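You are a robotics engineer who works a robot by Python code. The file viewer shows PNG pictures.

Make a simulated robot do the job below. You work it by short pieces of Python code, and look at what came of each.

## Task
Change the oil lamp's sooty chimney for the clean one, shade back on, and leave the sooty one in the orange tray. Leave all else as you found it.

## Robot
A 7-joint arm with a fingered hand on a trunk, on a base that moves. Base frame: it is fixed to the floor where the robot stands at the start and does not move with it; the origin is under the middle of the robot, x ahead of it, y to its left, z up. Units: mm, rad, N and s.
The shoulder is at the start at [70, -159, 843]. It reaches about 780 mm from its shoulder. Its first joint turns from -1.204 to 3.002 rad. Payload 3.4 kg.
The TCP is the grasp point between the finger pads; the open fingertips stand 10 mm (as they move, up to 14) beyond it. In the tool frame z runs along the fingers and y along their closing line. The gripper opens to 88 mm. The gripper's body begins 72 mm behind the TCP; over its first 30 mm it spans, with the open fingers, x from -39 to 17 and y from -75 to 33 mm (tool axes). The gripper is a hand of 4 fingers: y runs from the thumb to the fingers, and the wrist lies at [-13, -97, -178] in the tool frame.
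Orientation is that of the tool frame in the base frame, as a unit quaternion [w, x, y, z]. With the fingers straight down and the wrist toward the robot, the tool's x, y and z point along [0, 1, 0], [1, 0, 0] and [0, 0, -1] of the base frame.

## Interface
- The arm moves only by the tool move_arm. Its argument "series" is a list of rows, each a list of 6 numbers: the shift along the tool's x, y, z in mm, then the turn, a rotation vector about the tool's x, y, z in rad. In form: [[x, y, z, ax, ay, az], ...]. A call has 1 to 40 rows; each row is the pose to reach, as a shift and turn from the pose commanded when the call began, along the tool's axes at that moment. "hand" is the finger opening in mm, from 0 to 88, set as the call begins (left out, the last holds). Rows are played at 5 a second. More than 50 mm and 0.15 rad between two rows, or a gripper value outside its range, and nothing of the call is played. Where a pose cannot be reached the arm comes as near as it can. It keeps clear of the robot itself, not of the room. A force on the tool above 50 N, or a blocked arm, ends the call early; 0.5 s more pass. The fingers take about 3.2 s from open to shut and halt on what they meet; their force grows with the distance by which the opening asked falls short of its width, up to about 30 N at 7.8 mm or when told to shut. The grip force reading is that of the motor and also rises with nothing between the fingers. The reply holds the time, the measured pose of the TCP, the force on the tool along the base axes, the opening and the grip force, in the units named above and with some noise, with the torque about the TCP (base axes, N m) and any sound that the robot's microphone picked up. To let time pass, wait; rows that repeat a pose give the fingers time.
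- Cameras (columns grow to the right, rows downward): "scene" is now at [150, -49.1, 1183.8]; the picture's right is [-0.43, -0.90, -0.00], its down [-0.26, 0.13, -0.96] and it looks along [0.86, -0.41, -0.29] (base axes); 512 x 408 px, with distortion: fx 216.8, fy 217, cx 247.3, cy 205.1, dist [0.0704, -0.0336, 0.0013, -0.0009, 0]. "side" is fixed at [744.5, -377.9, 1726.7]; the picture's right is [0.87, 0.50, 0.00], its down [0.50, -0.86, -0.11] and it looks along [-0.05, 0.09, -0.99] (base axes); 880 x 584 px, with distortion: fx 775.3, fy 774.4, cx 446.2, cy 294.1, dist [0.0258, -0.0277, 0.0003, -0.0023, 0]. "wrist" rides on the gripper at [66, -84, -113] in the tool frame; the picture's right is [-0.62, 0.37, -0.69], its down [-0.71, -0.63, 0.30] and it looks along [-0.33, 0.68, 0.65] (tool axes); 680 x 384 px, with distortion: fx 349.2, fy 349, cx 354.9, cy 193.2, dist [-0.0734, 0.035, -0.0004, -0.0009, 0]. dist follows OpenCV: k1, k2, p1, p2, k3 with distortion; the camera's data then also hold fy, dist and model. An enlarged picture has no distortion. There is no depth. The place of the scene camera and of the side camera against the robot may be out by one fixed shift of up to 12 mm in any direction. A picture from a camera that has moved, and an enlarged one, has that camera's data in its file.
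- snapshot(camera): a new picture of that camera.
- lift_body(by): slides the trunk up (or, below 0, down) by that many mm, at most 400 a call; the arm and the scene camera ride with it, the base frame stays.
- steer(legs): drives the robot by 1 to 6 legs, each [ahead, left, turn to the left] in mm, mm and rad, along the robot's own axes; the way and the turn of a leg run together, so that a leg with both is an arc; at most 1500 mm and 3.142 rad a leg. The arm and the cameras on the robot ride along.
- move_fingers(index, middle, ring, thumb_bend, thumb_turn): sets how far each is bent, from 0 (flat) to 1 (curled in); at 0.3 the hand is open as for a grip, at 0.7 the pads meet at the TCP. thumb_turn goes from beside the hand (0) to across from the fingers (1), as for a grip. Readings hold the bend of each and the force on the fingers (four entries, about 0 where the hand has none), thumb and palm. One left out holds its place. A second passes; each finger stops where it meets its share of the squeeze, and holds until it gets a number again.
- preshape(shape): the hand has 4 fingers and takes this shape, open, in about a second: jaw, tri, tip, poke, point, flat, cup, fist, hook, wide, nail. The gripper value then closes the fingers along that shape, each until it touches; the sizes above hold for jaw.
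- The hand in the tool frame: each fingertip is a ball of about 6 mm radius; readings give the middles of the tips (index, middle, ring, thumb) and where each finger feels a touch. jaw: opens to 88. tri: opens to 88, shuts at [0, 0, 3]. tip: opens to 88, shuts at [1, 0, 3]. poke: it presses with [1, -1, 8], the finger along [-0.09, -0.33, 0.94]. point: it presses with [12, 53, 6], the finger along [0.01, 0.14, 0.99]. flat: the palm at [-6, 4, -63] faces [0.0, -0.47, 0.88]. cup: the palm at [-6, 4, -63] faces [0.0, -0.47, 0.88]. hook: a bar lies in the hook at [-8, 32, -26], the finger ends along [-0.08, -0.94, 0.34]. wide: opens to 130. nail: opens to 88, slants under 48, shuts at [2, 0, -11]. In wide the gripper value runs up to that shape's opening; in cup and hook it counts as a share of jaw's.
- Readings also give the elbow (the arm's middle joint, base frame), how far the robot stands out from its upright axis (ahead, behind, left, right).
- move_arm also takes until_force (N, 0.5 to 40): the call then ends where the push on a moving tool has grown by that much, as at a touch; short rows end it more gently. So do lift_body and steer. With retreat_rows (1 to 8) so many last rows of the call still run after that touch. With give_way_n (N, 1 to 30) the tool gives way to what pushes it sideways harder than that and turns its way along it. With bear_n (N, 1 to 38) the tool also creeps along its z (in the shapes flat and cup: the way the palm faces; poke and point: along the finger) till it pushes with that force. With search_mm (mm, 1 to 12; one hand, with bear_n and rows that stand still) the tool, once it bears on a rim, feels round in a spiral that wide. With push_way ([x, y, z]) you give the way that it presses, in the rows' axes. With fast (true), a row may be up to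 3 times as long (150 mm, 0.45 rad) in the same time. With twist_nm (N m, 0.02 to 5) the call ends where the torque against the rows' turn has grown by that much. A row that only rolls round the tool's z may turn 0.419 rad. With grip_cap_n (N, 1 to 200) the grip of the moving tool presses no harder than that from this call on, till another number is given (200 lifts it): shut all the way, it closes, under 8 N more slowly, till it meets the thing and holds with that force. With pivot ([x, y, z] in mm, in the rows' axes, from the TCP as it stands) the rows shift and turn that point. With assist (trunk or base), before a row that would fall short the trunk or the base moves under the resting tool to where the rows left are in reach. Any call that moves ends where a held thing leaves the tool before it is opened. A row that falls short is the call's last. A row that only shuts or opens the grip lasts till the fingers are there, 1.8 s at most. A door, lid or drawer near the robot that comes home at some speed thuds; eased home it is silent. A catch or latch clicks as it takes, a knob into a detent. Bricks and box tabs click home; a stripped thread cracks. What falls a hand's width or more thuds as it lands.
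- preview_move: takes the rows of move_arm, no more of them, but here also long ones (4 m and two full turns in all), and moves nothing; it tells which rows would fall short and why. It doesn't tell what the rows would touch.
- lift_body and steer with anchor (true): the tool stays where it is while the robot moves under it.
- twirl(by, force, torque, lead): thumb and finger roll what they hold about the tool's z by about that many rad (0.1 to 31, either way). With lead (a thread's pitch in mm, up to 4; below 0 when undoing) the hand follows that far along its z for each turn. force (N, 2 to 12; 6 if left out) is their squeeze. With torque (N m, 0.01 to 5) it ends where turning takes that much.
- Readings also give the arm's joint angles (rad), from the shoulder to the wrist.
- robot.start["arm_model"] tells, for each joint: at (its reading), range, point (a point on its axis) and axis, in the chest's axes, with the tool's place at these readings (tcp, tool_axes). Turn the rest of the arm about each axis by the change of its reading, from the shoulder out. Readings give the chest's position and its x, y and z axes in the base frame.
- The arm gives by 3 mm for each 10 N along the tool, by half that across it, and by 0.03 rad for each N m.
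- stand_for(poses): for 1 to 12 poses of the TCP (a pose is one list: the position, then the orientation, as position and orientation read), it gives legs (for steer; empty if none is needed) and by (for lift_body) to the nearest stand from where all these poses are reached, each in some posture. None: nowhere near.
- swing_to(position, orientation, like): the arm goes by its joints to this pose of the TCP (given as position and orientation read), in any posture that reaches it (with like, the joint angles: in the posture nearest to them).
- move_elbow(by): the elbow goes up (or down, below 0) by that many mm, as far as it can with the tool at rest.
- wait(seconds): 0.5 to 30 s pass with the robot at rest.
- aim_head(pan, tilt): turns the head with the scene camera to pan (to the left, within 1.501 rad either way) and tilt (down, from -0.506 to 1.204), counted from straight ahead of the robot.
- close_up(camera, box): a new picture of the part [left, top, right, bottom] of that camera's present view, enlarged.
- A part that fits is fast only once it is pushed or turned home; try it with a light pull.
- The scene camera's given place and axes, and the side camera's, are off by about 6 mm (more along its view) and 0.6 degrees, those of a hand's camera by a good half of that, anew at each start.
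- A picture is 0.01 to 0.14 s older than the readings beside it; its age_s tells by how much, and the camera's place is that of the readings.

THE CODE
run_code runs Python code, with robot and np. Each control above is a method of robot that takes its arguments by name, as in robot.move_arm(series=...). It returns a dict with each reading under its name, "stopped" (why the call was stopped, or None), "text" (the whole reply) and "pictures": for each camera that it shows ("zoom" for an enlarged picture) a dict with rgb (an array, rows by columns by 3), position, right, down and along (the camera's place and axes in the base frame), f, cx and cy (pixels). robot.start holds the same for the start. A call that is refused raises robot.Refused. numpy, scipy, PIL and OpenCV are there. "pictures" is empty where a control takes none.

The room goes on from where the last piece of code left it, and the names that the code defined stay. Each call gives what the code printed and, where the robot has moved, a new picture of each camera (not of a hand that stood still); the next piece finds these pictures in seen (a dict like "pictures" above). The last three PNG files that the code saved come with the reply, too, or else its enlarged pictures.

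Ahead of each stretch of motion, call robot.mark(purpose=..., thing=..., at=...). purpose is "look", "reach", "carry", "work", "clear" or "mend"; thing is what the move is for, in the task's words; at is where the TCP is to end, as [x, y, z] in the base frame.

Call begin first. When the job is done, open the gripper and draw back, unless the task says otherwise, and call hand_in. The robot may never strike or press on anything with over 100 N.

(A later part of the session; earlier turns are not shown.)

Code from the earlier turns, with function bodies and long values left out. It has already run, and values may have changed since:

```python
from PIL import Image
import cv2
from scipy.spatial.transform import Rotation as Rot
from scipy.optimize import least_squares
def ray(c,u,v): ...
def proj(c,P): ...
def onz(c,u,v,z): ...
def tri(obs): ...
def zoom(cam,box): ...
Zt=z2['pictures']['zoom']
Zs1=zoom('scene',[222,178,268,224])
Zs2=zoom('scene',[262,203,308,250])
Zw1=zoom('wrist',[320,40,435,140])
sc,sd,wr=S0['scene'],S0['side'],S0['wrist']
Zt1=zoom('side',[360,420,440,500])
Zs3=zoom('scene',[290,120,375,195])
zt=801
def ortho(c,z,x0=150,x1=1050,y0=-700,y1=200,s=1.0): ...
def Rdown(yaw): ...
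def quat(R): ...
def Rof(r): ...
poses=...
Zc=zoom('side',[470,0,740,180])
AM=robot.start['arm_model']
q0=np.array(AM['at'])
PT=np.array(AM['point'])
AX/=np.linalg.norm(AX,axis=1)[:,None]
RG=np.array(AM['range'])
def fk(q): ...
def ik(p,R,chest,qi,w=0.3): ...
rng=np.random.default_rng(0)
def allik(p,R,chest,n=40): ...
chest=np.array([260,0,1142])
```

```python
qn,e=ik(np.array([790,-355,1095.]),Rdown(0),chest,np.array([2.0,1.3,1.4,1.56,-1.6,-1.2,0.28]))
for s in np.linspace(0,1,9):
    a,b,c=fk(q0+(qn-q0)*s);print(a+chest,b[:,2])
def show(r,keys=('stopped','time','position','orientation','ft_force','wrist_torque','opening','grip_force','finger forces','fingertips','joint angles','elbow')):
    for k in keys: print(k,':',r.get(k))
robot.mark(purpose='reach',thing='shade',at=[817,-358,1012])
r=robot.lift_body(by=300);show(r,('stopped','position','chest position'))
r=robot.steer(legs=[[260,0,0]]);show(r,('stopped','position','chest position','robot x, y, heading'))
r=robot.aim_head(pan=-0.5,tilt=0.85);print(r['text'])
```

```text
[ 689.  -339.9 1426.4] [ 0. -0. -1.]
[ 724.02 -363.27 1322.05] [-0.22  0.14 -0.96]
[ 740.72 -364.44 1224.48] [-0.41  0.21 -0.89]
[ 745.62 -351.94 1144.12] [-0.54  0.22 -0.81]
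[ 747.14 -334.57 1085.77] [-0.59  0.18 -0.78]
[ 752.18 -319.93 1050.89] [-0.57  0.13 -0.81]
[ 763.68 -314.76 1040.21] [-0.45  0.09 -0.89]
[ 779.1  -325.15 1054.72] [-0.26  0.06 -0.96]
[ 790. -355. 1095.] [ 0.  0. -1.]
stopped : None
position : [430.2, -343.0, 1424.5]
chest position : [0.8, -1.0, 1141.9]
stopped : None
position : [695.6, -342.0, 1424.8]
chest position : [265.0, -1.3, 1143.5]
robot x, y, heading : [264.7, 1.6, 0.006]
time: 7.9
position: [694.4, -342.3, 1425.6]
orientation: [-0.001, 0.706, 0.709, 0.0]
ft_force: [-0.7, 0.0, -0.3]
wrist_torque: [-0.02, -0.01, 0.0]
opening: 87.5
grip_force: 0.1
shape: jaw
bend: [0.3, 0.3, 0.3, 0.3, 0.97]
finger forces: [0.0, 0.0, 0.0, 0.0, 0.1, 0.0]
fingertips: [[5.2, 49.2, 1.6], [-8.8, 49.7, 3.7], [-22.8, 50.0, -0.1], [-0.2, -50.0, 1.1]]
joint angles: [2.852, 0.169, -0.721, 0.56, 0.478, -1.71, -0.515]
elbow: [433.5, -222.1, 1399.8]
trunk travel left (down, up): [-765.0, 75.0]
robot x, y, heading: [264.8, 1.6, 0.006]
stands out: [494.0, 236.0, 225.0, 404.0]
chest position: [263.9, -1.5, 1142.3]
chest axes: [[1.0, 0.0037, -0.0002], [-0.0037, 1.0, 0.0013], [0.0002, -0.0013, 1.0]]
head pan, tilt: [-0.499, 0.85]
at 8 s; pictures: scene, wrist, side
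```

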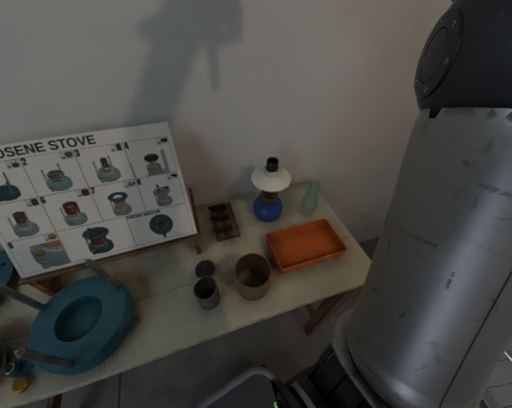

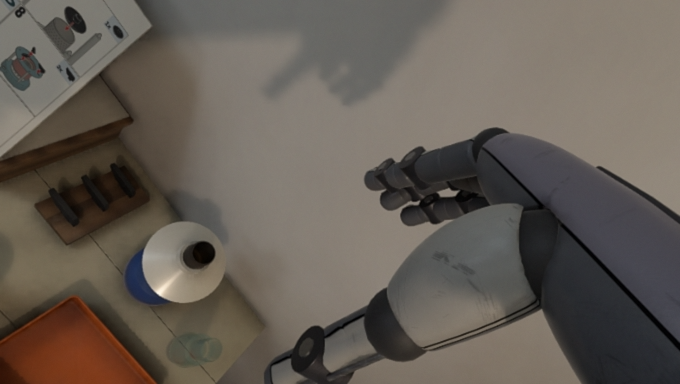

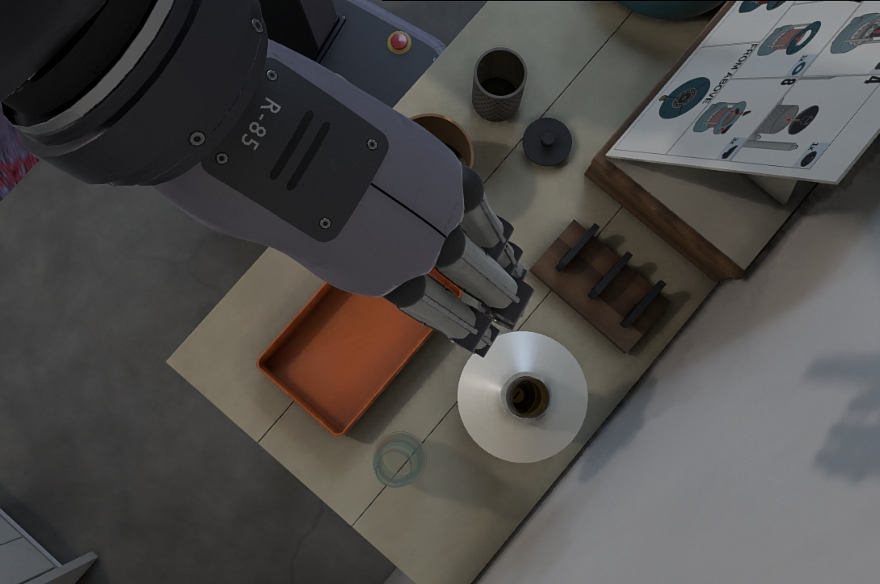

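```python
S1=seen; r1=r
A1s=zoom('scene',[240,150,330,228])
A1w=zoom('wrist',[115,215,235,310])
A1wc=zoom('wrist',[150,315,240,380])
chest=np.array(r['chest position'])
for tgt,like in (([790,-355,1160.],[2.3,1.25,1.1,1.4,-1.55,-1.2,0.28]),([790,-355,1140.],[2.5,1.2,0.8,1.4,-1.45,-1.2,0.28])):
    qn,e=ik(np.array(tgt),Rdown(0),chest,np.array(like));print(qn,e)
    for s in np.linspace(0,1,9):
        a,b,c=fk(q0+(qn-q0)*s);print(a+chest,a+chest+b@[0,55,10])
```

```text
[ 2.35  1.22  1.21  1.49 -1.5  -1.33  0.26] 0.00016607475558019162
[ 692.9 -341.4 1426.7] [ 747.91 -341.43 1416.73]
[ 718.58 -364.86 1342.02] [ 770.7  -365.41 1321.83]
[ 733.47 -369.85 1263.25] [ 781.45 -368.82 1234.58]
[ 741.33 -362.8  1197.84] [ 785.44 -359.4  1163.66]
[ 747.11 -350.42 1149.76] [ 789.19 -344.96 1113.37]
[ 755.   -338.56 1120.86] [ 797.82 -331.96 1085.54]
[ 766.75 -332.29 1112.33] [ 812.99 -325.85 1081.58]
[ 780.45 -336.37 1125.28] [ 831.52 -331.95 1102.97]
[ 790. -355. 1160.] [ 845. -355. 1150.]
[ 2.48  1.22  0.99  1.54 -1.46 -1.24  0.27] 0.00020567281403391697
[ 692.9 -341.4 1426.7] [ 747.91 -341.43 1416.73]
[ 713.92 -372.89 1346.15] [ 766.33 -374.99 1326.82]
[ 726.43 -385.19 1268.93] [ 775.1  -386.97 1241.49]
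[ 733.54 -383.66 1202.55] [ 778.71 -383.96 1169.61]
[ 739.5  -374.27 1151.42] [ 782.81 -372.93 1116.1 ]
[ 748.03 -362.33 1117.97] [ 791.97 -359.78 1083.51]
[ 760.82 -352.33 1103.95] [ 807.82 -349.34 1073.83]
[ 776.49 -348.52 1111.  ] [ 827.84 -346.22 1089.03]
[ 790. -355. 1140.] [ 845. -355. 1130.]
at 8 s; pictures: 019_zoom.png, 020_zoom.png, 021_zoom.png
```

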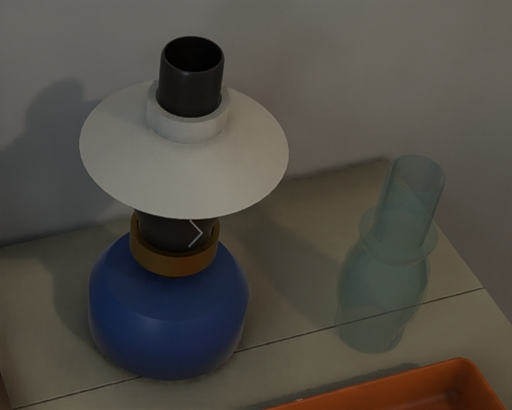

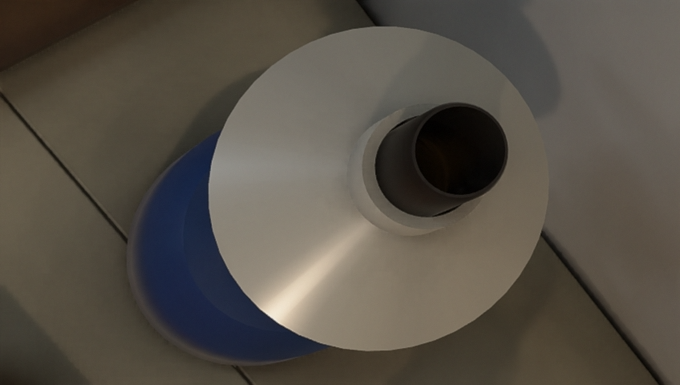

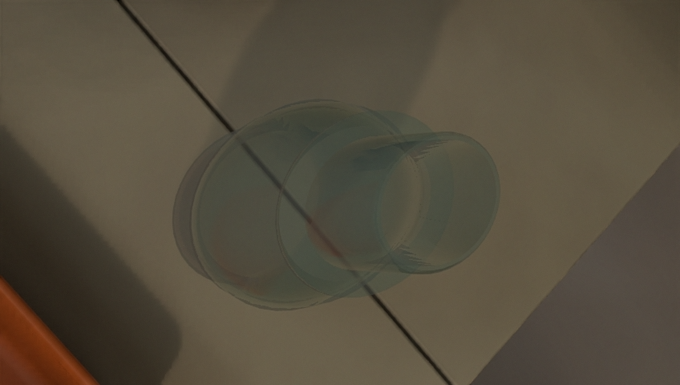

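```python
robot.mark(purpose='reach',thing='shade',at=[817,-358,1012])
r=robot.swing_to(position=[795,-356,1160],orientation=quat(Rdown(0)),like=[2.35,1.22,1.21,1.49,-1.5,-1.33,0.26]);print(r['text'])
```

```text
time: 11.9
position: [794.9, -356.1, 1159.8]
orientation: [-0.002, 0.706, 0.708, -0.002]
ft_force: [-0.3, -0.5, -0.3]
wrist_torque: [0.01, 0.01, -0.02]
opening: 87.5
grip_force: 0.1
shape: jaw
bend: [0.3, 0.3, 0.3, 0.3, 0.97]
finger forces: [0.1, 0.1, 0.0, 0.0, 0.0, 0.0]
fingertips: [[5.2, 49.2, 1.6], [-8.8, 49.7, 3.7], [-22.8, 50.0, -0.1], [-0.2, -50.0, 1.1]]
joint angles: [2.405, 1.194, 1.124, 1.466, -1.471, -1.312, 0.243]
elbow: [429.1, -408.0, 1226.9]
trunk travel left (down, up): [-765.0, 75.0]
robot x, y, heading: [264.8, 1.6, 0.006]
stands out: [594.0, 236.0, 224.0, 476.0]
chest position: [263.4, -1.7, 1141.5]
chest axes: [[1.0, 0.0037, -0.0004], [-0.0037, 1.0, 0.0018], [0.0004, -0.0018, 1.0]]
head pan, tilt: [-0.499, 0.852]
at 12 s; pictures: scene, wrist, side
```

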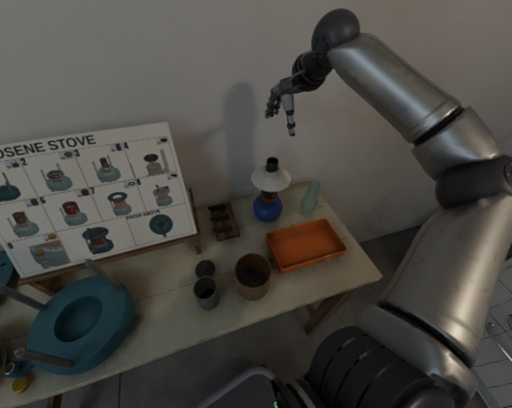

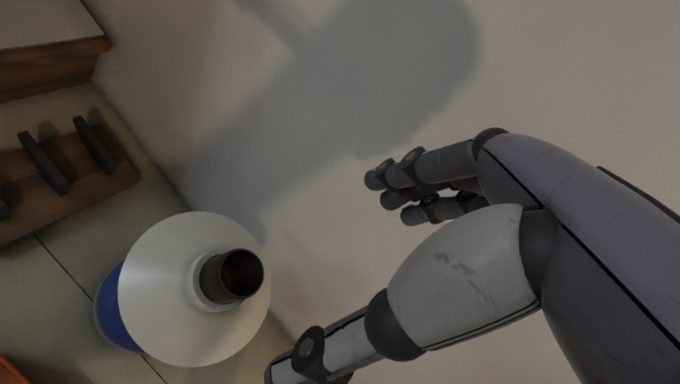

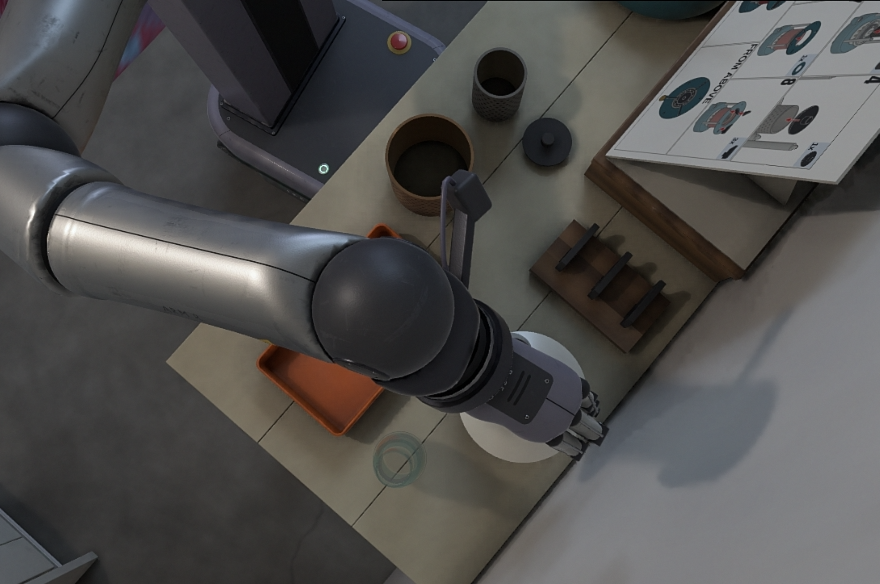

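```python
S2=seen; r2=r
A2w=zoom('wrist',[90,200,290,375])
A2f=zoom('wrist',[345,140,465,235])
A2s=zoom('scene',[235,85,325,228])
```

```text
at 12 s; pictures: 024_zoom.png, 025_zoom.png, 026_zoom.png
```

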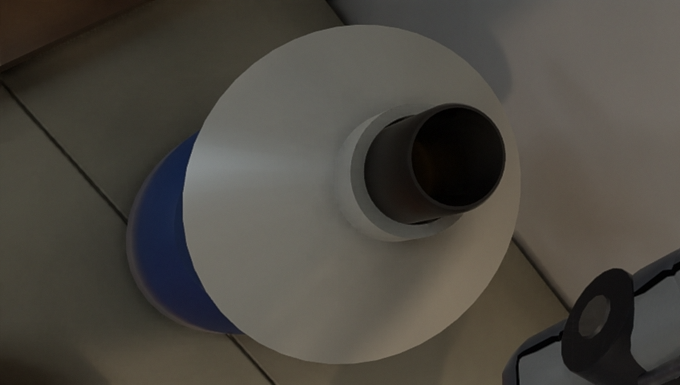

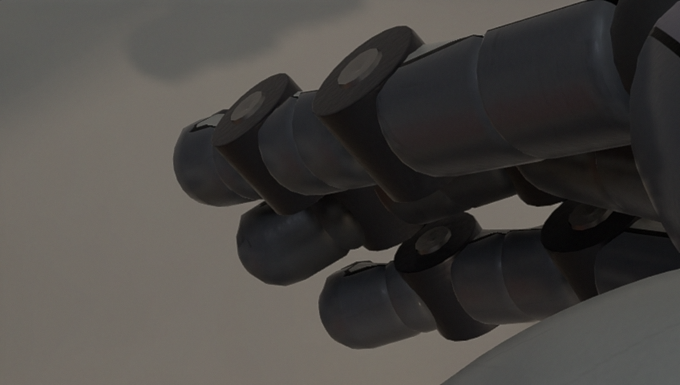

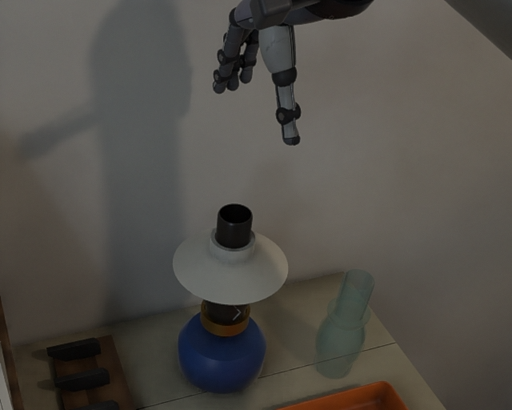

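```python
from scipy.ndimage import map_coordinates,gaussian_filter
def circ(C,rad,n=72,N=(0,0,1)):
    N=np.array(N,float);N/=np.linalg.norm(N);a=np.cross([0,1,0],N);a/=np.linalg.norm(a);b=np.cross(N,a)
    t=np.linspace(0,2*np.pi,n,endpoint=False)
    return np.array(C)+rad*(np.cos(t)[:,None]*a+np.sin(t)[:,None]*b)
def snap(c,uv,k=4,thr=2.0,sig=0.8):
    g=[gaussian_filter(c['rgb'][...,i].astype(float),sig) for i in range(3)]
    tg=np.roll(uv,-1,0)-np.roll(uv,1,0);nr=np.stack([tg[:,1],-tg[:,0]],1);nr/=np.linalg.norm(nr,axis=1)[:,None]
    s=np.arange(-k,k+.01,0.2);out=[];H,W=g[0].shape
    for p,n in zip(uv,nr):
        if not(k<p[0]<W-k-1 and k<p[1]<H-k-1):continue
        q=p+s[:,None]*n
        d=np.sqrt(sum((map_coordinates(x,[q[:,1]+.5*n[1],q[:,0]+.5*n[0]],order=1)-map_coordinates(x,[q[:,1]-.5*n[1],q[:,0]-.5*n[0]],order=1))**2 for x in g)/3)
        i=d.argmax()
        if d[i]>thr and 0<i<len(s)-1: out.append(q[i])
    return np.array(out)
def ell(pts,n=72):
    (x,y),(a,b),th=cv2.fitEllipse(np.array(pts,np.float32));th=np.radians(th);t=np.linspace(0,2*np.pi,n,endpoint=False)
    return np.stack([x+a/2*np.cos(t)*np.cos(th)-b/2*np.sin(t)*np.sin(th),y+a/2*np.cos(t)*np.sin(th)+b/2*np.sin(t)*np.cos(th)],1)
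def cres(c,pts,C,rad,N=(0,0,1)):
    uv=proj(c,circ(C,rad,360,N));tg=np.roll(uv,-1,0)-np.roll(uv,1,0);nr=np.stack([tg[:,1],-tg[:,0]],1);nr/=np.linalg.norm(nr,axis=1)[:,None]
    i=((pts[:,None]-uv[None])**2).sum(2).argmin(1)
    return ((pts-uv[i])*nr[i]).sum(1)*((np.array(C)-c['position'])@c['along'])/c['f']
def adj(c,e,w=None):
    B=np.stack([c['right'],c['down'],c['along']],1);U,_,Vt=np.linalg.svd(B);B=U@Vt
    d=dict(c);d['position']=np.array(c['position'])+B@e[:3];B2=B@Rot.from_rotvec(e[3:]).as_matrix()
    if w is not None: d['position']=d['position']+w[:3];B2=Rot.from_rotvec(w[3:]).as_matrix()@B2
    d['right'],d['down'],d['along']=B2.T;return d
h=lambda L:np.array(L,float)/2
obs={
's0':(Zs1,'s',h([(194,452),(834,452),(514,548),(300,521),(730,521),(230,410),(798,410)]),h([(430,110),(596,110),(513,96),(513,126),(460,121),(566,121)])),
't':(Zt,'t',[(368,248),(787,248),(577,37),(577,460),(725,100),(430,398)],[(543,251),(661,251),(602,193),(602,310),(644,210)]),
'w0':(Zw1,'w',h([(590,88),(491,210),(580,490),(830,678),(926,555),(770,192),(667,597)]),h([(962,114),(948,145),(985,232),(1037,275),(1055,245),(1020,165)])),
's1':(A1s,'s',[(80,143),(289,155),(185,219),(110,194),(260,200),(130,88),(245,97)],[(165,54),(221,55),(193,38),(193,71),(213,66)]),
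'w1':(A1w,'w',[(209,188),(549,188),(385,27),(370,351),(260,308),(500,75)],[(416,152),(505,150),(461,107),(460,195),(492,182)]),
'w2':(A2w,'w',[(183,205),(521,185),(365,25),(340,364),(242,333),(470,68)],[(413,160),(503,155),(460,108),(456,207),(490,190)]),
}
E={}
for k,(c,t,a,b) in obs.items():
    ea=snap(c,ell(a),4); eb=snap(c,ell(b),1.6,thr=1.0,sig=0.5);E[k]=(c,t,ea,eb);print(k,len(ea),len(eb))
def tips(r): return np.array(r['position'])+np.array(r['fingertips'])@Rof(r).T
print(proj(A2f,tips(r2)),proj(A2s,tips(r2)),proj(Zs3,tips(robot.start)))
FT=[(A2f,'w',tips(r2)[:3],np.array([(212,167),(274,249),(354,314)],float)),(A2s,'s',tips(r2)[[0,3]],np.array([(219,88),(290.5,137)],float)),(Zs3,'s',tips(robot.start),np.array([(117,283),(149,283),(181,271),(366,326)],float))]
keys=list(E)
def unpack(x):
    return dict(s=x[0:6],t=x[6:12],w=x[12:18]),x[18:22],x[22:26],{k:x[26+6*i:32+6*i] for i,k in enumerate(keys)}
def res(x):
    ce,sh,tp,pw=unpack(x);o=[]
    for k,(c,t,ea,eb) in E.items():
        cc=adj(c,ce[t],pw[k]);o+=[cres(cc,ea,sh[:3],sh[3])/0.5,cres(cc,eb,tp[:3],tp[3])/0.8,pw[k]/np.r_[[.4]*3,[.002]*3]]
    for c,t,P,uv in FT:
        cc=adj(c,ce[t]);o.append(((proj(cc,P)-uv)*((P-cc['position'])@cc['along'])[:,None]/cc['f']).ravel()/(0.5 if t=='w' else 1.2))
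    o+=[ce['s']/np.r_[5,5,8,[.008]*3],ce['t']/np.r_[6,6,8,[.008]*3],ce['w']/np.r_[2.5,2.5,4,[.005]*3]]
    return np.concatenate(o)
x0=np.r_[np.zeros(18),817,-358,968,63.5,817,-358,1038,16,np.zeros(6*len(keys))]
s=least_squares(res,x0,loss='soft_l1',x_scale='jac',max_nfev=60);CE,SH,TP,PW=unpack(s.x)
np.set_printoptions(precision=3)
print(CE,SH,TP,s.cost);print(PW)
print(np.sqrt(np.diag(np.linalg.inv(s.jac.T@s.jac)))[12:26])
```

```text
s0 60 63
t 72 52
w0 64 52
s1 64 49
w1 70 51
w2 69 36
[[ 191.66  171.61]
 [ 244.3   248.57]
 [ 325.85  310.64]
 [-163.41  927.63]] [[223.42  82.43]
 [236.17  80.87]
 [249.42  73.04]
 [295.73 131.91]] [[134.53 278.98]
 [164.13 282.25]
 [194.8  269.06]
 [389.24 322.16]]
{'s': array([ 4.346, -2.175, -4.695, -0.001, -0.002,  0.   ]), 't': array([-5.504,  2.567, -0.659,  0.003,  0.   ,  0.   ]), 'w': array([-2.262,  0.189,  4.349, -0.   , -0.005, -0.   ])} [ 812.638 -358.977  969.507   63.129] [ 812.553 -359.058 1037.081   15.994] 45.02939282001218
{'s0': array([ 0.151, -0.024,  0.136, -0.   , -0.   ,  0.001]), 't': array([-0.01 , -0.018,  0.   ,  0.   ,  0.   , -0.   ]), 'w0': array([-0.078, -0.014, -0.136, -0.   ,  0.004, -0.   ]), 's1': array([ 0.038,  0.052,  0.063, -0.   , -0.001,  0.001]), 'w1': array([ 0.114,  0.061,  0.236,  0.001, -0.002,  0.001]), 'w2': array([-0.234, -0.057, -0.355, -0.001,  0.001, -0.   ])}
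[0.665 0.584 2.117 0.003 0.003 0.002 1.705 1.12  1.364 0.147 1.646 1.083 1.293 0.071]
at 12 s; pictures: none, as the robot has not moved
```

```python
np.set_printoptions(precision=2)
L=TP[:2].copy()
cs0=adj(Zs1,CE['s'],PW['s0']);cw0=adj(Zw1,CE['w'],PW['w0']);cw2=adj(A2w,CE['w'],PW['w2']);ct=adj(Zt,CE['t']);cs1=adj(A1s,CE['s'],PW['s1'])
def fitzr(obs,xy,z,rad):
    s=least_squares(lambda x:np.concatenate([cres(c,np.array(p,float),[*xy,x[0]],x[1]) for c,p in obs]),[z,rad]);return s.x,np.abs(s.fun).max()
print('collar top outer',fitzr([(cs0,h([(394,265),(632,265),(514,292)])),(cw0,h([(791,225),(820,168),(949,370),(915,393)]))],L,1007,23))
print('collar inner',fitzr([(cs0,h([(416,263),(611,263)])),(cw2,[(364,170),(415,224),(405,117)])],L,1007,19))
print('collar base',fitzr([(cs0,h([(514,371),(634,340)])),(cw0,h([(724,260),(850,436),(770,378)]))],L,990,23))
print('gallery top outer',fitzr([(cs0,h([(374,775),(659,775)])),(cw0,h([(383,490),(432,421),(530,668),(440,615)]))],L,905,29))
print('gallery inner',fitzr([(cs0,h([(393,775),(638,775),(514,816)])),(cw0,h([(398,495),(520,650)]))],L,905,25))
print('gallery bottom',fitzr([(cw0,h([(327,525),(470,704),(385,658)]))],L,885,29))
cs2=adj(Zs2,CE['s'],PW['s0']);ct1=adj(Zt1,CE['t']);cwc=adj(A1wc,CE['w'],PW['w1']);sdA=adj(sd,CE['t'])
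print('clean top',tri([(cs2,267,52),(ct1,394,355),(cs1,419,178),(cwc,436,202)]))
print('seam end',tri([(cs2,450,354.5),(cs1,484,288),(sdA,352.5,526.5)]))
print('table corner',tri([(adj(sc,CE['s']),367,296),(sdA,166.5,361.5)]))
for p in [(463,293),(339,436),(257,364),(383,223)]: print(onz(sdA,*p,838))
CL=tri([(cs2,267,52),(ct1,394,355),(cs1,419,178),(cwc,436,202)])[0]
print('flange',fitzr([(cs2,h([(397,340),(647,350),(522,297)]))],CL[:2],905,25))
print('foot',fitzr([(cs1,[(339,325),(375,353),(396,343)])],CL[:2],800,24))
```

```text
collar top outer (array([1006.97,   23.33]), np.float64(0.5399035246612925))
collar inner (array([1006.63,   18.95]), np.float64(0.2594746962763816))
collar base (array([991.15,  23.54]), np.float64(0.40237049971521865))
gallery top outer (array([900.59,  28.88]), np.float64(0.526813050178729))
gallery inner (array([900.49,  24.94]), np.float64(0.21390052580565108))
gallery bottom (array([882.93,  29.3 ]), np.float64(0.0672353562645048))
clean top (array([ 738.36, -483.12,  950.12]), [1.3507681499842292, 1.0388105882074516, 2.3938965834786985, 0.6505131800641888])
seam end (array([ 730.12, -583.4 ,  799.15]), [0.30920846540030256, 0.7891542352058643, 0.7471532735665479])
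table corner (array([ 441.69, -528.57,  799.65]), [0.5771771512736701, 0.5771771512736295])
[ 707.83 -286.09  838.  ]
[ 667.2  -496.93  838.  ]
[ 544.83 -473.7   838.  ]
[ 586.27 -261.17  838.  ]
flange (array([900.61,  25.16]), np.float64(0.39235827708459714))
foot (array([799.16,  20.84]), np.float64(0.6849906808628802))
at 12 s; pictures: none, as the robot has not moved
```

```python
from scipy.spatial.transform import Slerp
CMD={'p':np.array([795,-356,1160.]),'R':Rdown(0)}
def path(ways,R1=None,vmax=40,acc=14,blend=35,v0=None,vend=None):
    P=[CMD['p']]+[np.array(w,float) for w in ways];pts=[P[0]]
    for i in range(1,len(P)-1):
        a,b=P[i-1]-P[i],P[i+1]-P[i];la,lb=np.linalg.norm(a),np.linalg.norm(b)
        d=min(blend[i-1] if np.ndim(blend) else blend,la*(0.95 if i==1 else .5),lb*(0.95 if i==len(P)-2 else .5))
        for t in np.linspace(0,1,15): pts.append(P[i]+(1-t)**2*a/la*d+t*t*b/lb*d)
    pts.append(P[-1]);pts=np.array(pts);s=np.r_[0,np.cumsum(np.linalg.norm(np.diff(pts,axis=0),axis=1))];Lq=s[-1]
    R1=CMD['R'] if R1 is None else R1;rv=Rot.from_matrix(CMD['R'].T@R1).as_rotvec()
    vm=min(vmax,0.12*Lq/max(np.linalg.norm(rv),1e-6))
    ss=np.linspace(0,Lq,2001);m=(ss[1:]+ss[:-1])/2
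    v=np.minimum(vm,np.minimum(np.sqrt(2*(v0 or acc)*m),np.sqrt(2*(vend or acc)*(Lq-m))));T=np.r_[0,np.cumsum(np.diff(ss)/v)]
    n=max(1,int(np.ceil(T[-1])));sk=np.interp(np.linspace(0,T[-1],n+1)[1:],T,ss)
    W=np.stack([np.interp(sk,s,pts[:,i]) for i in range(3)],1)
    return [[float(x) for x in np.r_[CMD['R'].T@(w-CMD['p']),rv*k/Lq]] for w,k in zip(W,sk)],P[-1],R1
def go(ways,R1=None,vmax=40,acc=14,blend=35,v0=None,vend=None,**kw):
    rows,p,R=path(ways,R1,vmax,acc,blend,v0,vend)
    r=robot.move_arm(series=rows,**kw)
    if r['stopped']: CMD['p']=np.array(r['position'],float);CMD['R']=Rof(r)
    else: CMD['p']=p;CMD['R']=R
    return r
g=[L[0],L[1]+4,1007.5]
print(robot.preview_move(series=path([[g[0],g[1],1075],g])[0])['text'])
robot.mark(purpose='reach',thing='shade',at=[float(v) for v in g])
r=go([[g[0],g[1],1075],g],vmax=30,vend=5,hand=64);print(r['text'])
A3w=zoom('wrist',[250,130,520,384]);A3s=zoom('scene',[240,135,305,205])
```

```text
every row is in reach
fingertips at the last pose, as now bent (base frame): [[862.0, -350.0, 1005.0], [863.0, -364.0, 1004.0], [863.0, -378.0, 1007.0], [763.0, -355.0, 1006.0]]
time: 14.3
position: [813.2, -354.5, 1008.7]
orientation: [-0.002, 0.706, 0.708, -0.002]
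ft_force: [-0.3, -0.6, -0.3]
wrist_torque: [0.0, 0.0, -0.01]
opening: 62.5
grip_force: 0.1
shape: jaw
bend: [0.41, 0.41, 0.41, 0.42, 0.99]
finger forces: [0.0, 0.0, 0.1, 0.0, 0.0, 0.0]
fingertips: [[5.6, 37.9, 2.4], [-9.2, 38.8, 3.0], [-22.5, 39.2, 0.4], [-0.4, -37.9, 2.5]]
joint angles: [2.149, 1.292, 1.007, 1.616, -1.627, -0.948, 0.347]
elbow: [425.9, -422.1, 1182.8]
joints allow a turn about the tool's z of: [2.443, -1.571]
trunk travel left (down, up): [-765.0, 75.0]
robot x, y, heading: [264.8, 1.6, 0.006]
stands out: [609.0, 236.0, 224.0, 485.0]
chest position: [263.5, -1.7, 1142.0]
chest axes: [[1.0, 0.0037, -0.0004], [-0.0037, 1.0, 0.0018], [0.0004, -0.0018, 1.0]]
head pan, tilt: [-0.499, 0.852]
at 14 s; pictures: scene, wrist, side, 029_zoom.png, 030_zoom.png
```

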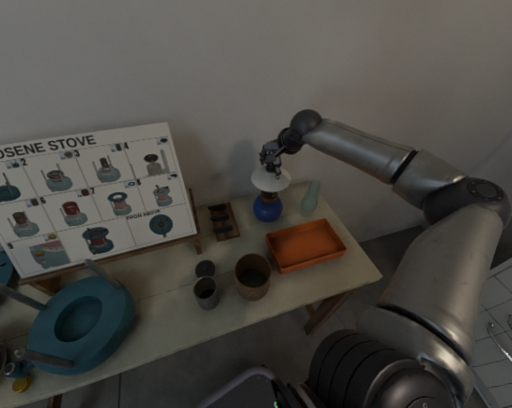

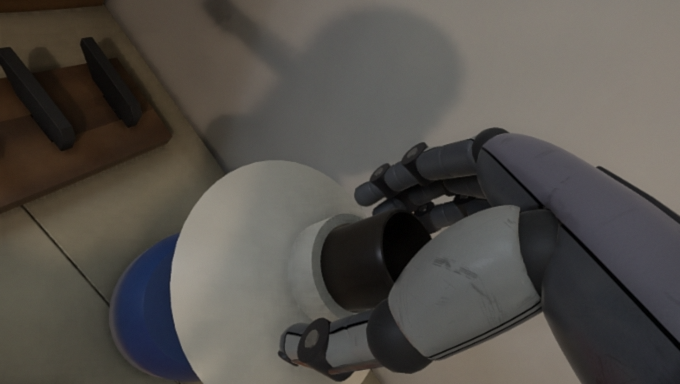

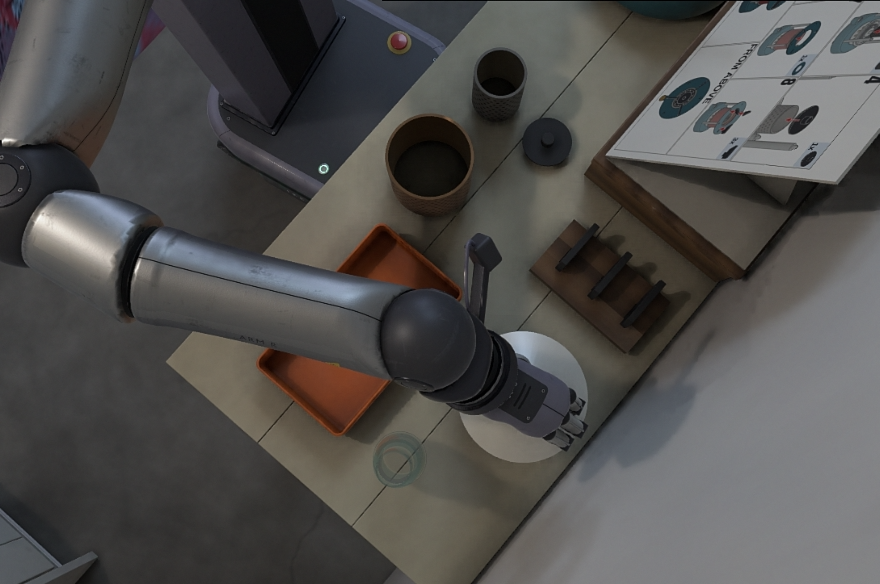

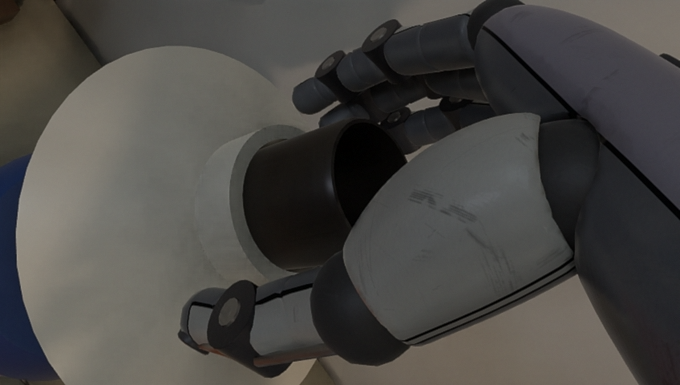

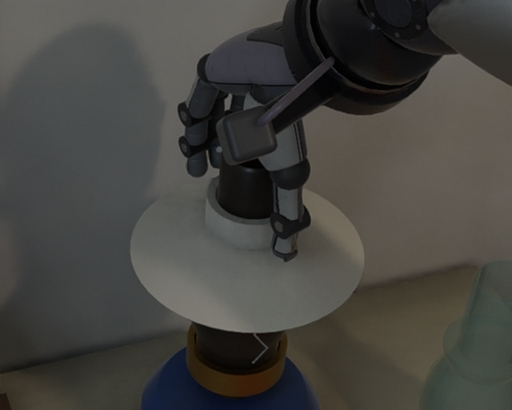

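```python
r3=r;S3=seen
def overlay(c,circles=(),pts=(),name='a.png',sc_=2,uvs=None):
    im=cv2.resize((255*(c['rgb']/255.)**0.6).astype(np.uint8),None,fx=sc_,fy=sc_,interpolation=cv2.INTER_CUBIC)
    for a in circles:
        for u in proj(c,circ(a[0],a[1],60,*a[2:])): cv2.circle(im,tuple(int(round((v+.5)*sc_-.5)) for v in u),1,(255,0,0),-1)
    for P in pts:
        u=proj(c,P)[0];rr=6*c['f']/((P-c['position'])@c['along']);cv2.circle(im,tuple(int(round(v*sc_)) for v in u),int(rr*sc_),(0,255,0),1)
    if uvs is not None:
        for u in uvs: cv2.circle(im,tuple(int(round((v+.5)*sc_-.5)) for v in u),2,(255,255,0),-1)
    Image.fromarray(im).save(name)
lampc=lambda:[([*L,1037],16),([*L,1007],23.4),([*L,1007],19),([*L,991],23.4),(SH[:3],SH[3]),([*L,900.5],29),([*L,883],29)]
cw=adj(A3w,CE['w']);cs=adj(A3s,CE['s'])
overlay(cw,lampc()[:5],tips(r3),'a.png');overlay(cs,lampc(),tips(r3),'b.png')
```

```text
at 14 s; pictures: a.png, b.png
```

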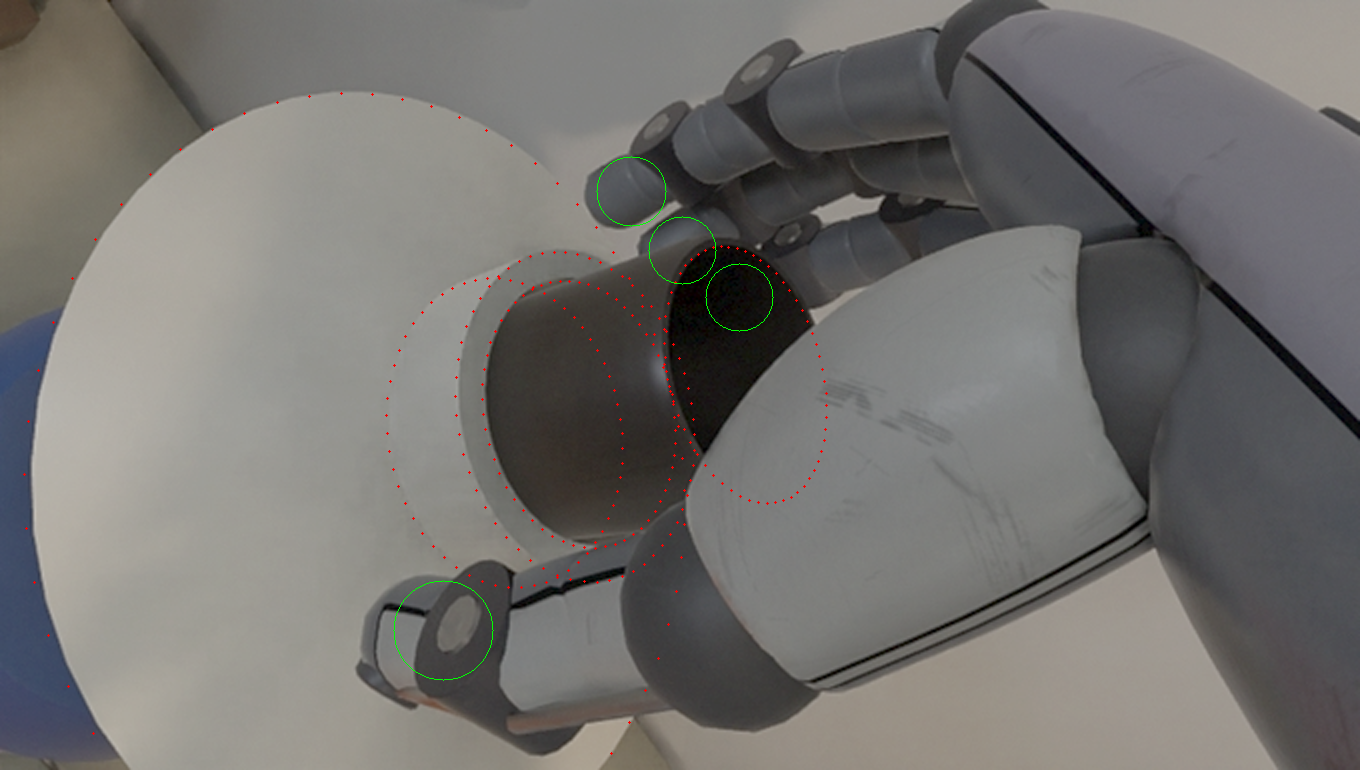

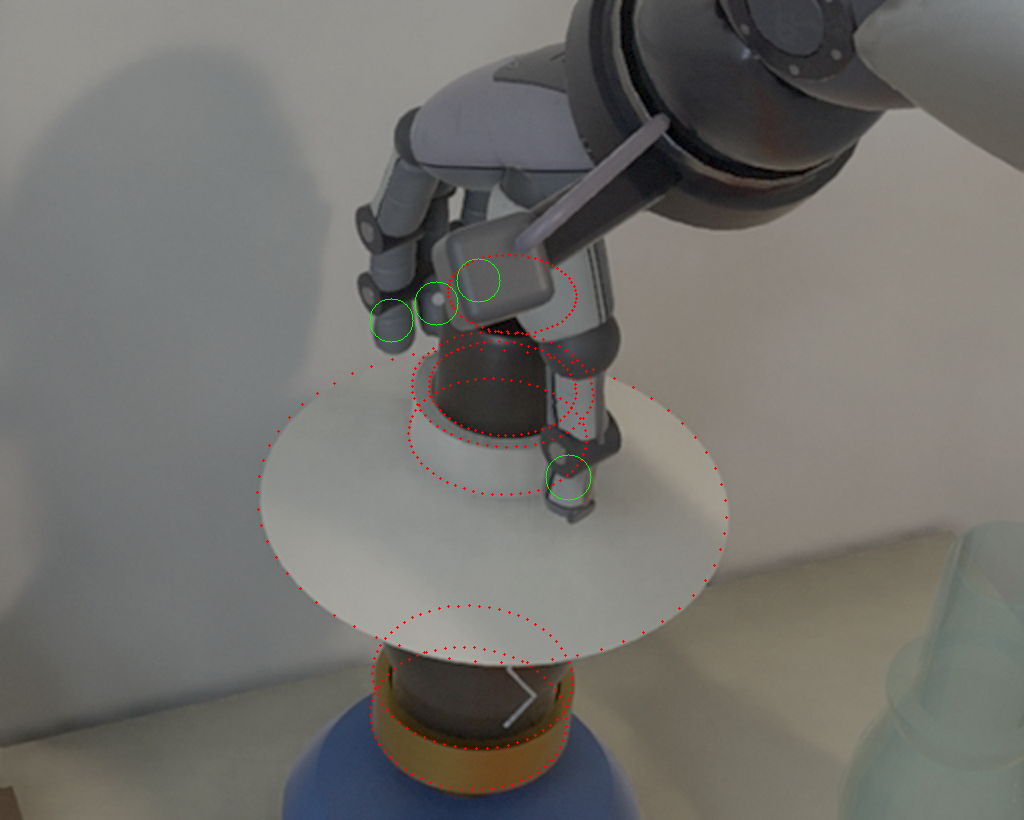

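```python
def sel(pts,f): return np.array([p for p in pts if f(*p)])
ea=sel(snap(A3w,proj(cw,circ(SH[:3],SH[3],150)),5),lambda u,v:(v<95 and u<275) or u<70)
eb=sel(snap(A3w,proj(cw,circ(TP[:3],TP[3],100)),3,thr=0.8),lambda u,v:u+v<575 and u<400)
E['w3']=(A3w,'w',ea,eb)
ea=sel(snap(A3s,proj(cs,circ(SH[:3],SH[3],72)),3),lambda u,v:v>205)
E['s3']=(A3s,'s',ea,np.zeros((0,2)))
A3f=zoom('wrist',[345,160,425,225]);A3t=zoom('wrist',[265,295,375,384]);A3s2=zoom('scene',[252,145,288,185])
FT2=[(c,t,P,uv,np.array([1 if (t=='s' and i==len(P)-1) else 0 for i in range(len(P))])) for c,t,P,uv in FT]
FT2+= [(A3w,'w',tips(r3)[[0]],np.array([(310,96.5)]),np.array([0])),(A3s,'s',tips(r3)[[0,3]],np.array([(196.5,166.5),(285,249)]),np.array([0,1]))]
keys=list(E)
def res(x):
    ce,sh,tp,pw=unpack(x);o=[];dz=x[-4:-2];dy=x[-2:]
    for k,(c,t,ea,eb) in E.items():
        cc=adj(c,ce[t],pw[k]);o+=[cres(cc,ea,sh[:3],sh[3])/0.5,pw[k]/np.r_[[.4]*3,[.002]*3]]
        if len(eb):o.append(cres(cc,eb,tp[:3],tp[3])/0.8)
    for c,t,P,uv,th in FT2:
        P=P+np.stack([dy[th],0*th,-dz[th]],1)
        cc=adj(c,ce[t]);o.append(((proj(cc,P)-uv)*((P-cc['position'])@cc['along'])[:,None]/cc['f']).ravel()/(0.5 if t=='w' else 1.0))
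    o+=[ce['s']/np.r_[5,5,8,[.008]*3],ce['t']/np.r_[6,6,8,[.008]*3],ce['w']/np.r_[2.5,2.5,4,[.005]*3],(dz-3)/3,dy/1.0]
    return np.concatenate(o)
x0=np.r_[s.x[:26],np.zeros(6*len(keys)),3,3,0,0]
s2=least_squares(res,x0,loss='soft_l1',x_scale='jac',max_nfev=60);CE,SH,TP,PW=unpack(s2.x)
np.set_printoptions(precision=3);print(CE,SH,TP,s2.cost,s2.x[-4:]);print(np.sqrt(np.diag(np.linalg.inv(s2.jac.T@s2.jac)))[12:26])
```

```text
{'s': array([ 5.57 , -2.447, -4.914,  0.001, -0.003, -0.   ]), 't': array([-5.888,  2.848, -1.856,  0.002,  0.001,  0.   ]), 'w': array([-1.331,  0.255,  4.343, -0.001, -0.005, -0.   ])} [ 813.532 -360.041  969.67    63.221] [ 813.348 -360.068 1037.372   16.019] 60.60135427477347 [-1.231 -0.546 -1.028 -0.615]
[1.503 0.923 1.993 0.002 0.002 0.002 1.735 1.09  1.768 0.102 1.697 1.067 1.787 0.063]
at 14 s; pictures: 032_zoom.png, 033_zoom.png, 034_zoom.png
```

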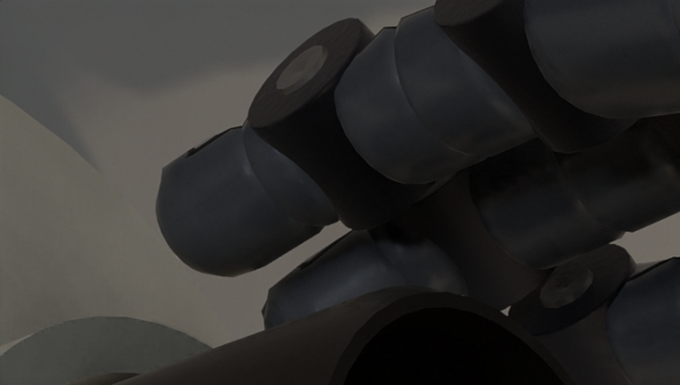

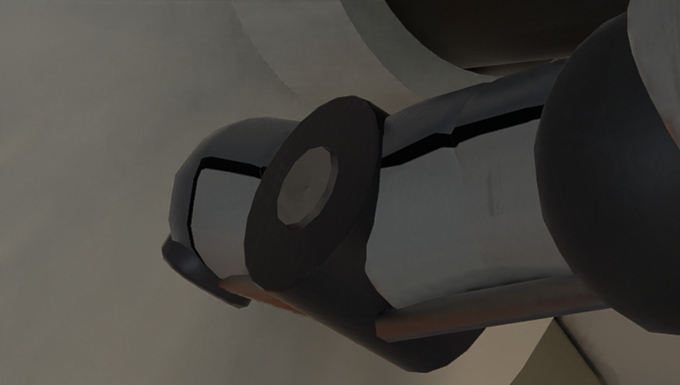

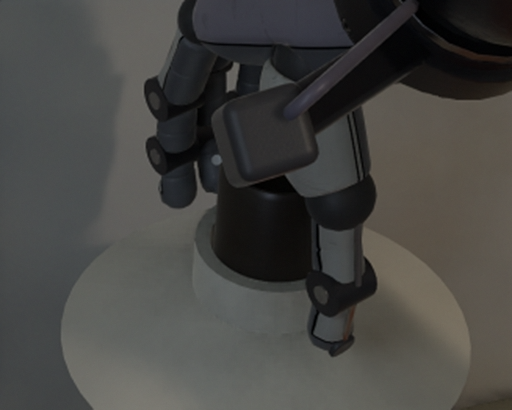

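```python
np.set_printoptions(precision=2)
L=np.array([813.2,-359.7])
r=go([CMD['p']+[0,-1,-5]]);show(r,('stopped','position','ft_force','opening','fingertips'))
r=robot.move_arm(series=[[0]*6],hand=0,grip_cap_n=10);print(r['text'])
A4w=zoom('wrist',[250,130,520,384]);A4s=zoom('scene',[240,135,305,205])
```

```text
stopped : None
position : [813.1, -355.0, 1003.3]
ft_force : [-0.1, 0.3, -0.2]
opening : 62.5
fingertips : [[5.6, 37.9, 2.4], [-9.2, 38.8, 3.0], [-22.5, 39.2, 0.4], [-0.4, -37.9, 2.5]]
time: 17.1
position: [813.1, -354.9, 1003.0]
orientation: [-0.002, 0.706, 0.708, -0.001]
ft_force: [0.2, 0.4, 0.6]
mean force: [-0.05, -0.16, -0.13]
wrist_torque: [0.02, -0.01, -0.02]
opening: 37.8
grip_force: 10.0
shape: jaw
bend: [0.54, 0.51, 0.56, 0.54, 1.0]
finger forces: [4.6, 3.8, 1.6, 0.0, 8.9, 0.0]
fingertips: [[4.9, 22.5, 2.5], [-9.1, 25.9, 2.5], [-23.4, 21.4, -0.5], [0.3, -26.6, 2.4]]
touch: [[3.2, 20.0, 3.1], [-8.6, 21.8, 2.7], [-20.7, 17.8, 0.1], [-1.3, -23.1, 2.5]]
joint angles: [2.142, 1.292, 1.0, 1.613, -1.628, -0.934, 0.347]
elbow: [426.1, -419.2, 1184.4]
joints allow a turn about the tool's z of: [2.443, -1.571]
trunk travel left (down, up): [-765.0, 75.0]
robot x, y, heading: [264.8, 1.6, 0.006]
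stands out: [604.0, 236.0, 224.0, 485.0]
chest position: [263.6, -1.7, 1142.0]
chest axes: [[1.0, 0.0037, -0.0005], [-0.0037, 1.0, 0.0018], [0.0005, -0.0018, 1.0]]
head pan, tilt: [-0.499, 0.852]
at 17 s; pictures: scene, wrist, side, 037_zoom.png, 038_zoom.png
```

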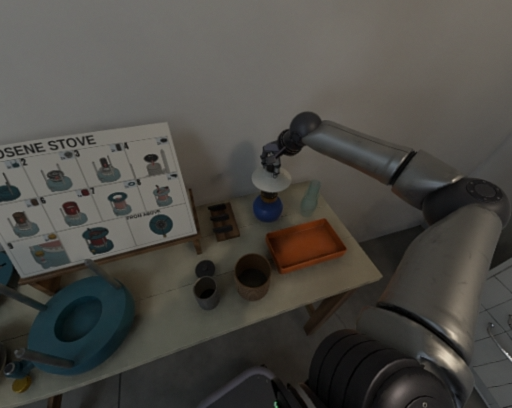

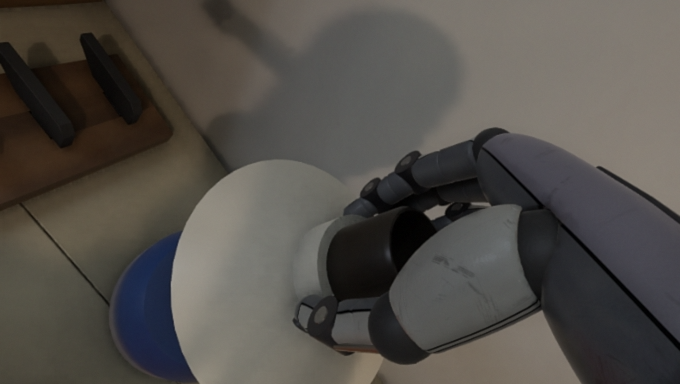

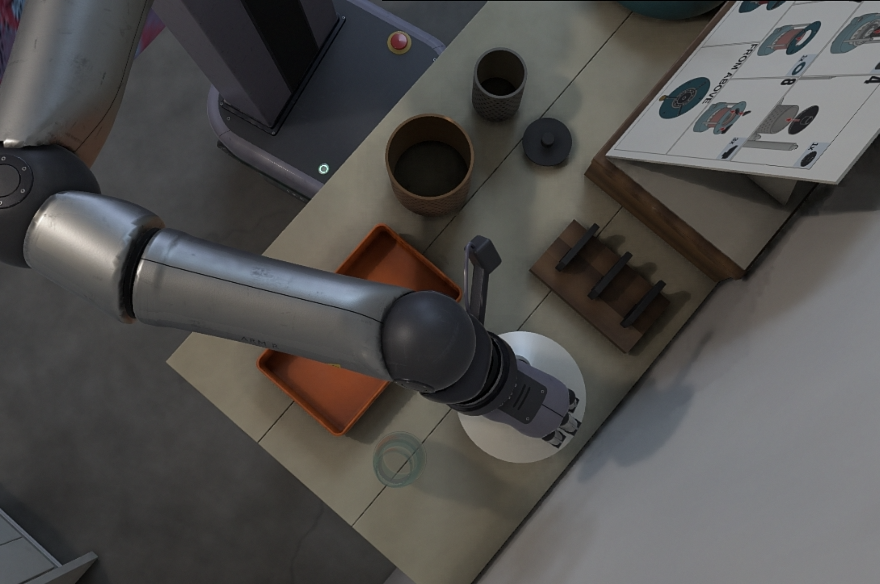

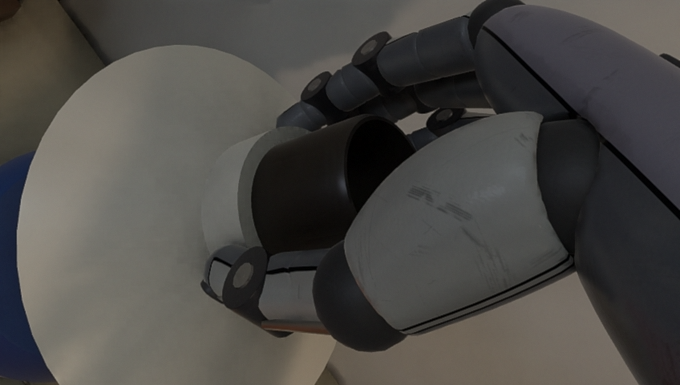

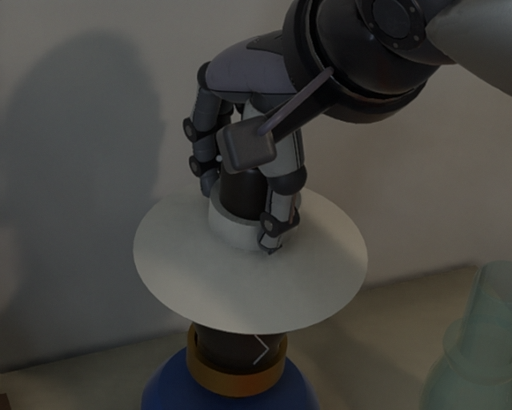

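```python
r4=r;S4=seen
def fitpose(items,C0,tilt=True,k=(7,3),prior=0.05,thr=1.5):
    # items: (cam, dz along axis, radius, mask)
    x=np.r_[C0,0,0] if len(C0)==3 else np.array(C0,float)
    for kk in k:
        N=np.array([x[3],x[4],1.]);ob=[]
        for c,dz,rad,m in items:
            p=snap(c,proj(c,circ(x[:3]+dz*N,rad,120,N)),kk if rad>40 else min(kk,4),thr=thr)
            if m is not None and len(p):p=sel(p,m)
            if len(p):ob.append((c,dz,rad,p))
        def f(x):
            N=np.array([x[3],x[4],1.])
            return np.r_[np.concatenate([cres(c,p,x[:3]+dz*N,rad,N)/0.25 for c,dz,rad,p in ob]),x[3:]/(prior if tilt else 1e-5)]
        s=least_squares(f,x,loss='cauchy',x_scale=[1,1,1,.01,.01]);x=s.x
    return x,np.median(np.abs(s.fun))*.25,[len(o[3]) for o in ob]
np.set_printoptions(precision=3)
mw=lambda u,v:(v<95 and u<275) or u<70
for nm,Aw,As,S,rr in (('before',A3w,A3s,S3,r3),('after',A4w,A4s,S4,r4)):
    cw=adj(Aw,CE['w']);cs=adj(As,CE['s']);ct=adj(S['side'],CE['t'])
    x=fitpose([(cw,0,SH[3],mw),(cs,0,SH[3],lambda u,v:v>205),(ct,0,SH[3],lambda u,v:(v>425 and u<545) or (v<385 and u>520))],SH[:3]);print(nm,x,Rof(rr).T@(x[0][:3]-rr['position']))
```

```text
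before (array([ 813.164, -360.175,  970.28 ,   -0.007,   -0.003]), np.float64(0.15004813513608936), [50, 84, 55]) [-5.675  0.166 38.42 ]
after (array([ 811.407, -361.285,  970.021,   -0.002,    0.003]), np.float64(0.14931677783987998), [50, 84, 55]) [-6.427 -1.571 32.977]
at 17 s; pictures: none, as the robot has not moved
```

```python
G_shade=CMD['p']+[1.6,1.1,0]
SPOT=np.array([657,58.])
robot.mark(purpose='carry',thing='shade',at=[655,64,833])
r=go([G_shade+[0,0,3],G_shade+[0,0,88]],vmax=16,acc=5,v0=3,blend=2);show(r);r5=r
A5w=zoom('wrist',[250,130,520,384]);A5s=zoom('scene',[235,115,315,225])
```

```text
stopped : None
time : 19.5
position : [815.4, -355.3, 1089.8]
orientation : [-0.002, 0.707, 0.707, -0.002]
ft_force : [0.2, 0.1, -0.2]
wrist_torque : [0.0, -0.01, -0.01]
opening : 36.8
grip_force : 9.8
finger forces : [3.8, 3.6, 1.8, 0.1, 8.7, 0.1]
fingertips : [[4.9, 22.5, 2.5], [-9.5, 26.5, 3.5], [-23.4, 21.4, -0.5], [0.7, -27.0, 3.4]]
joint angles : [2.288, 1.222, 1.056, 1.515, -1.517, -1.131, 0.276]
elbow : [433.6, -414.7, 1212.0]
at 20 s; pictures: scene, wrist, side, 041_zoom.png, 042_zoom.png
```

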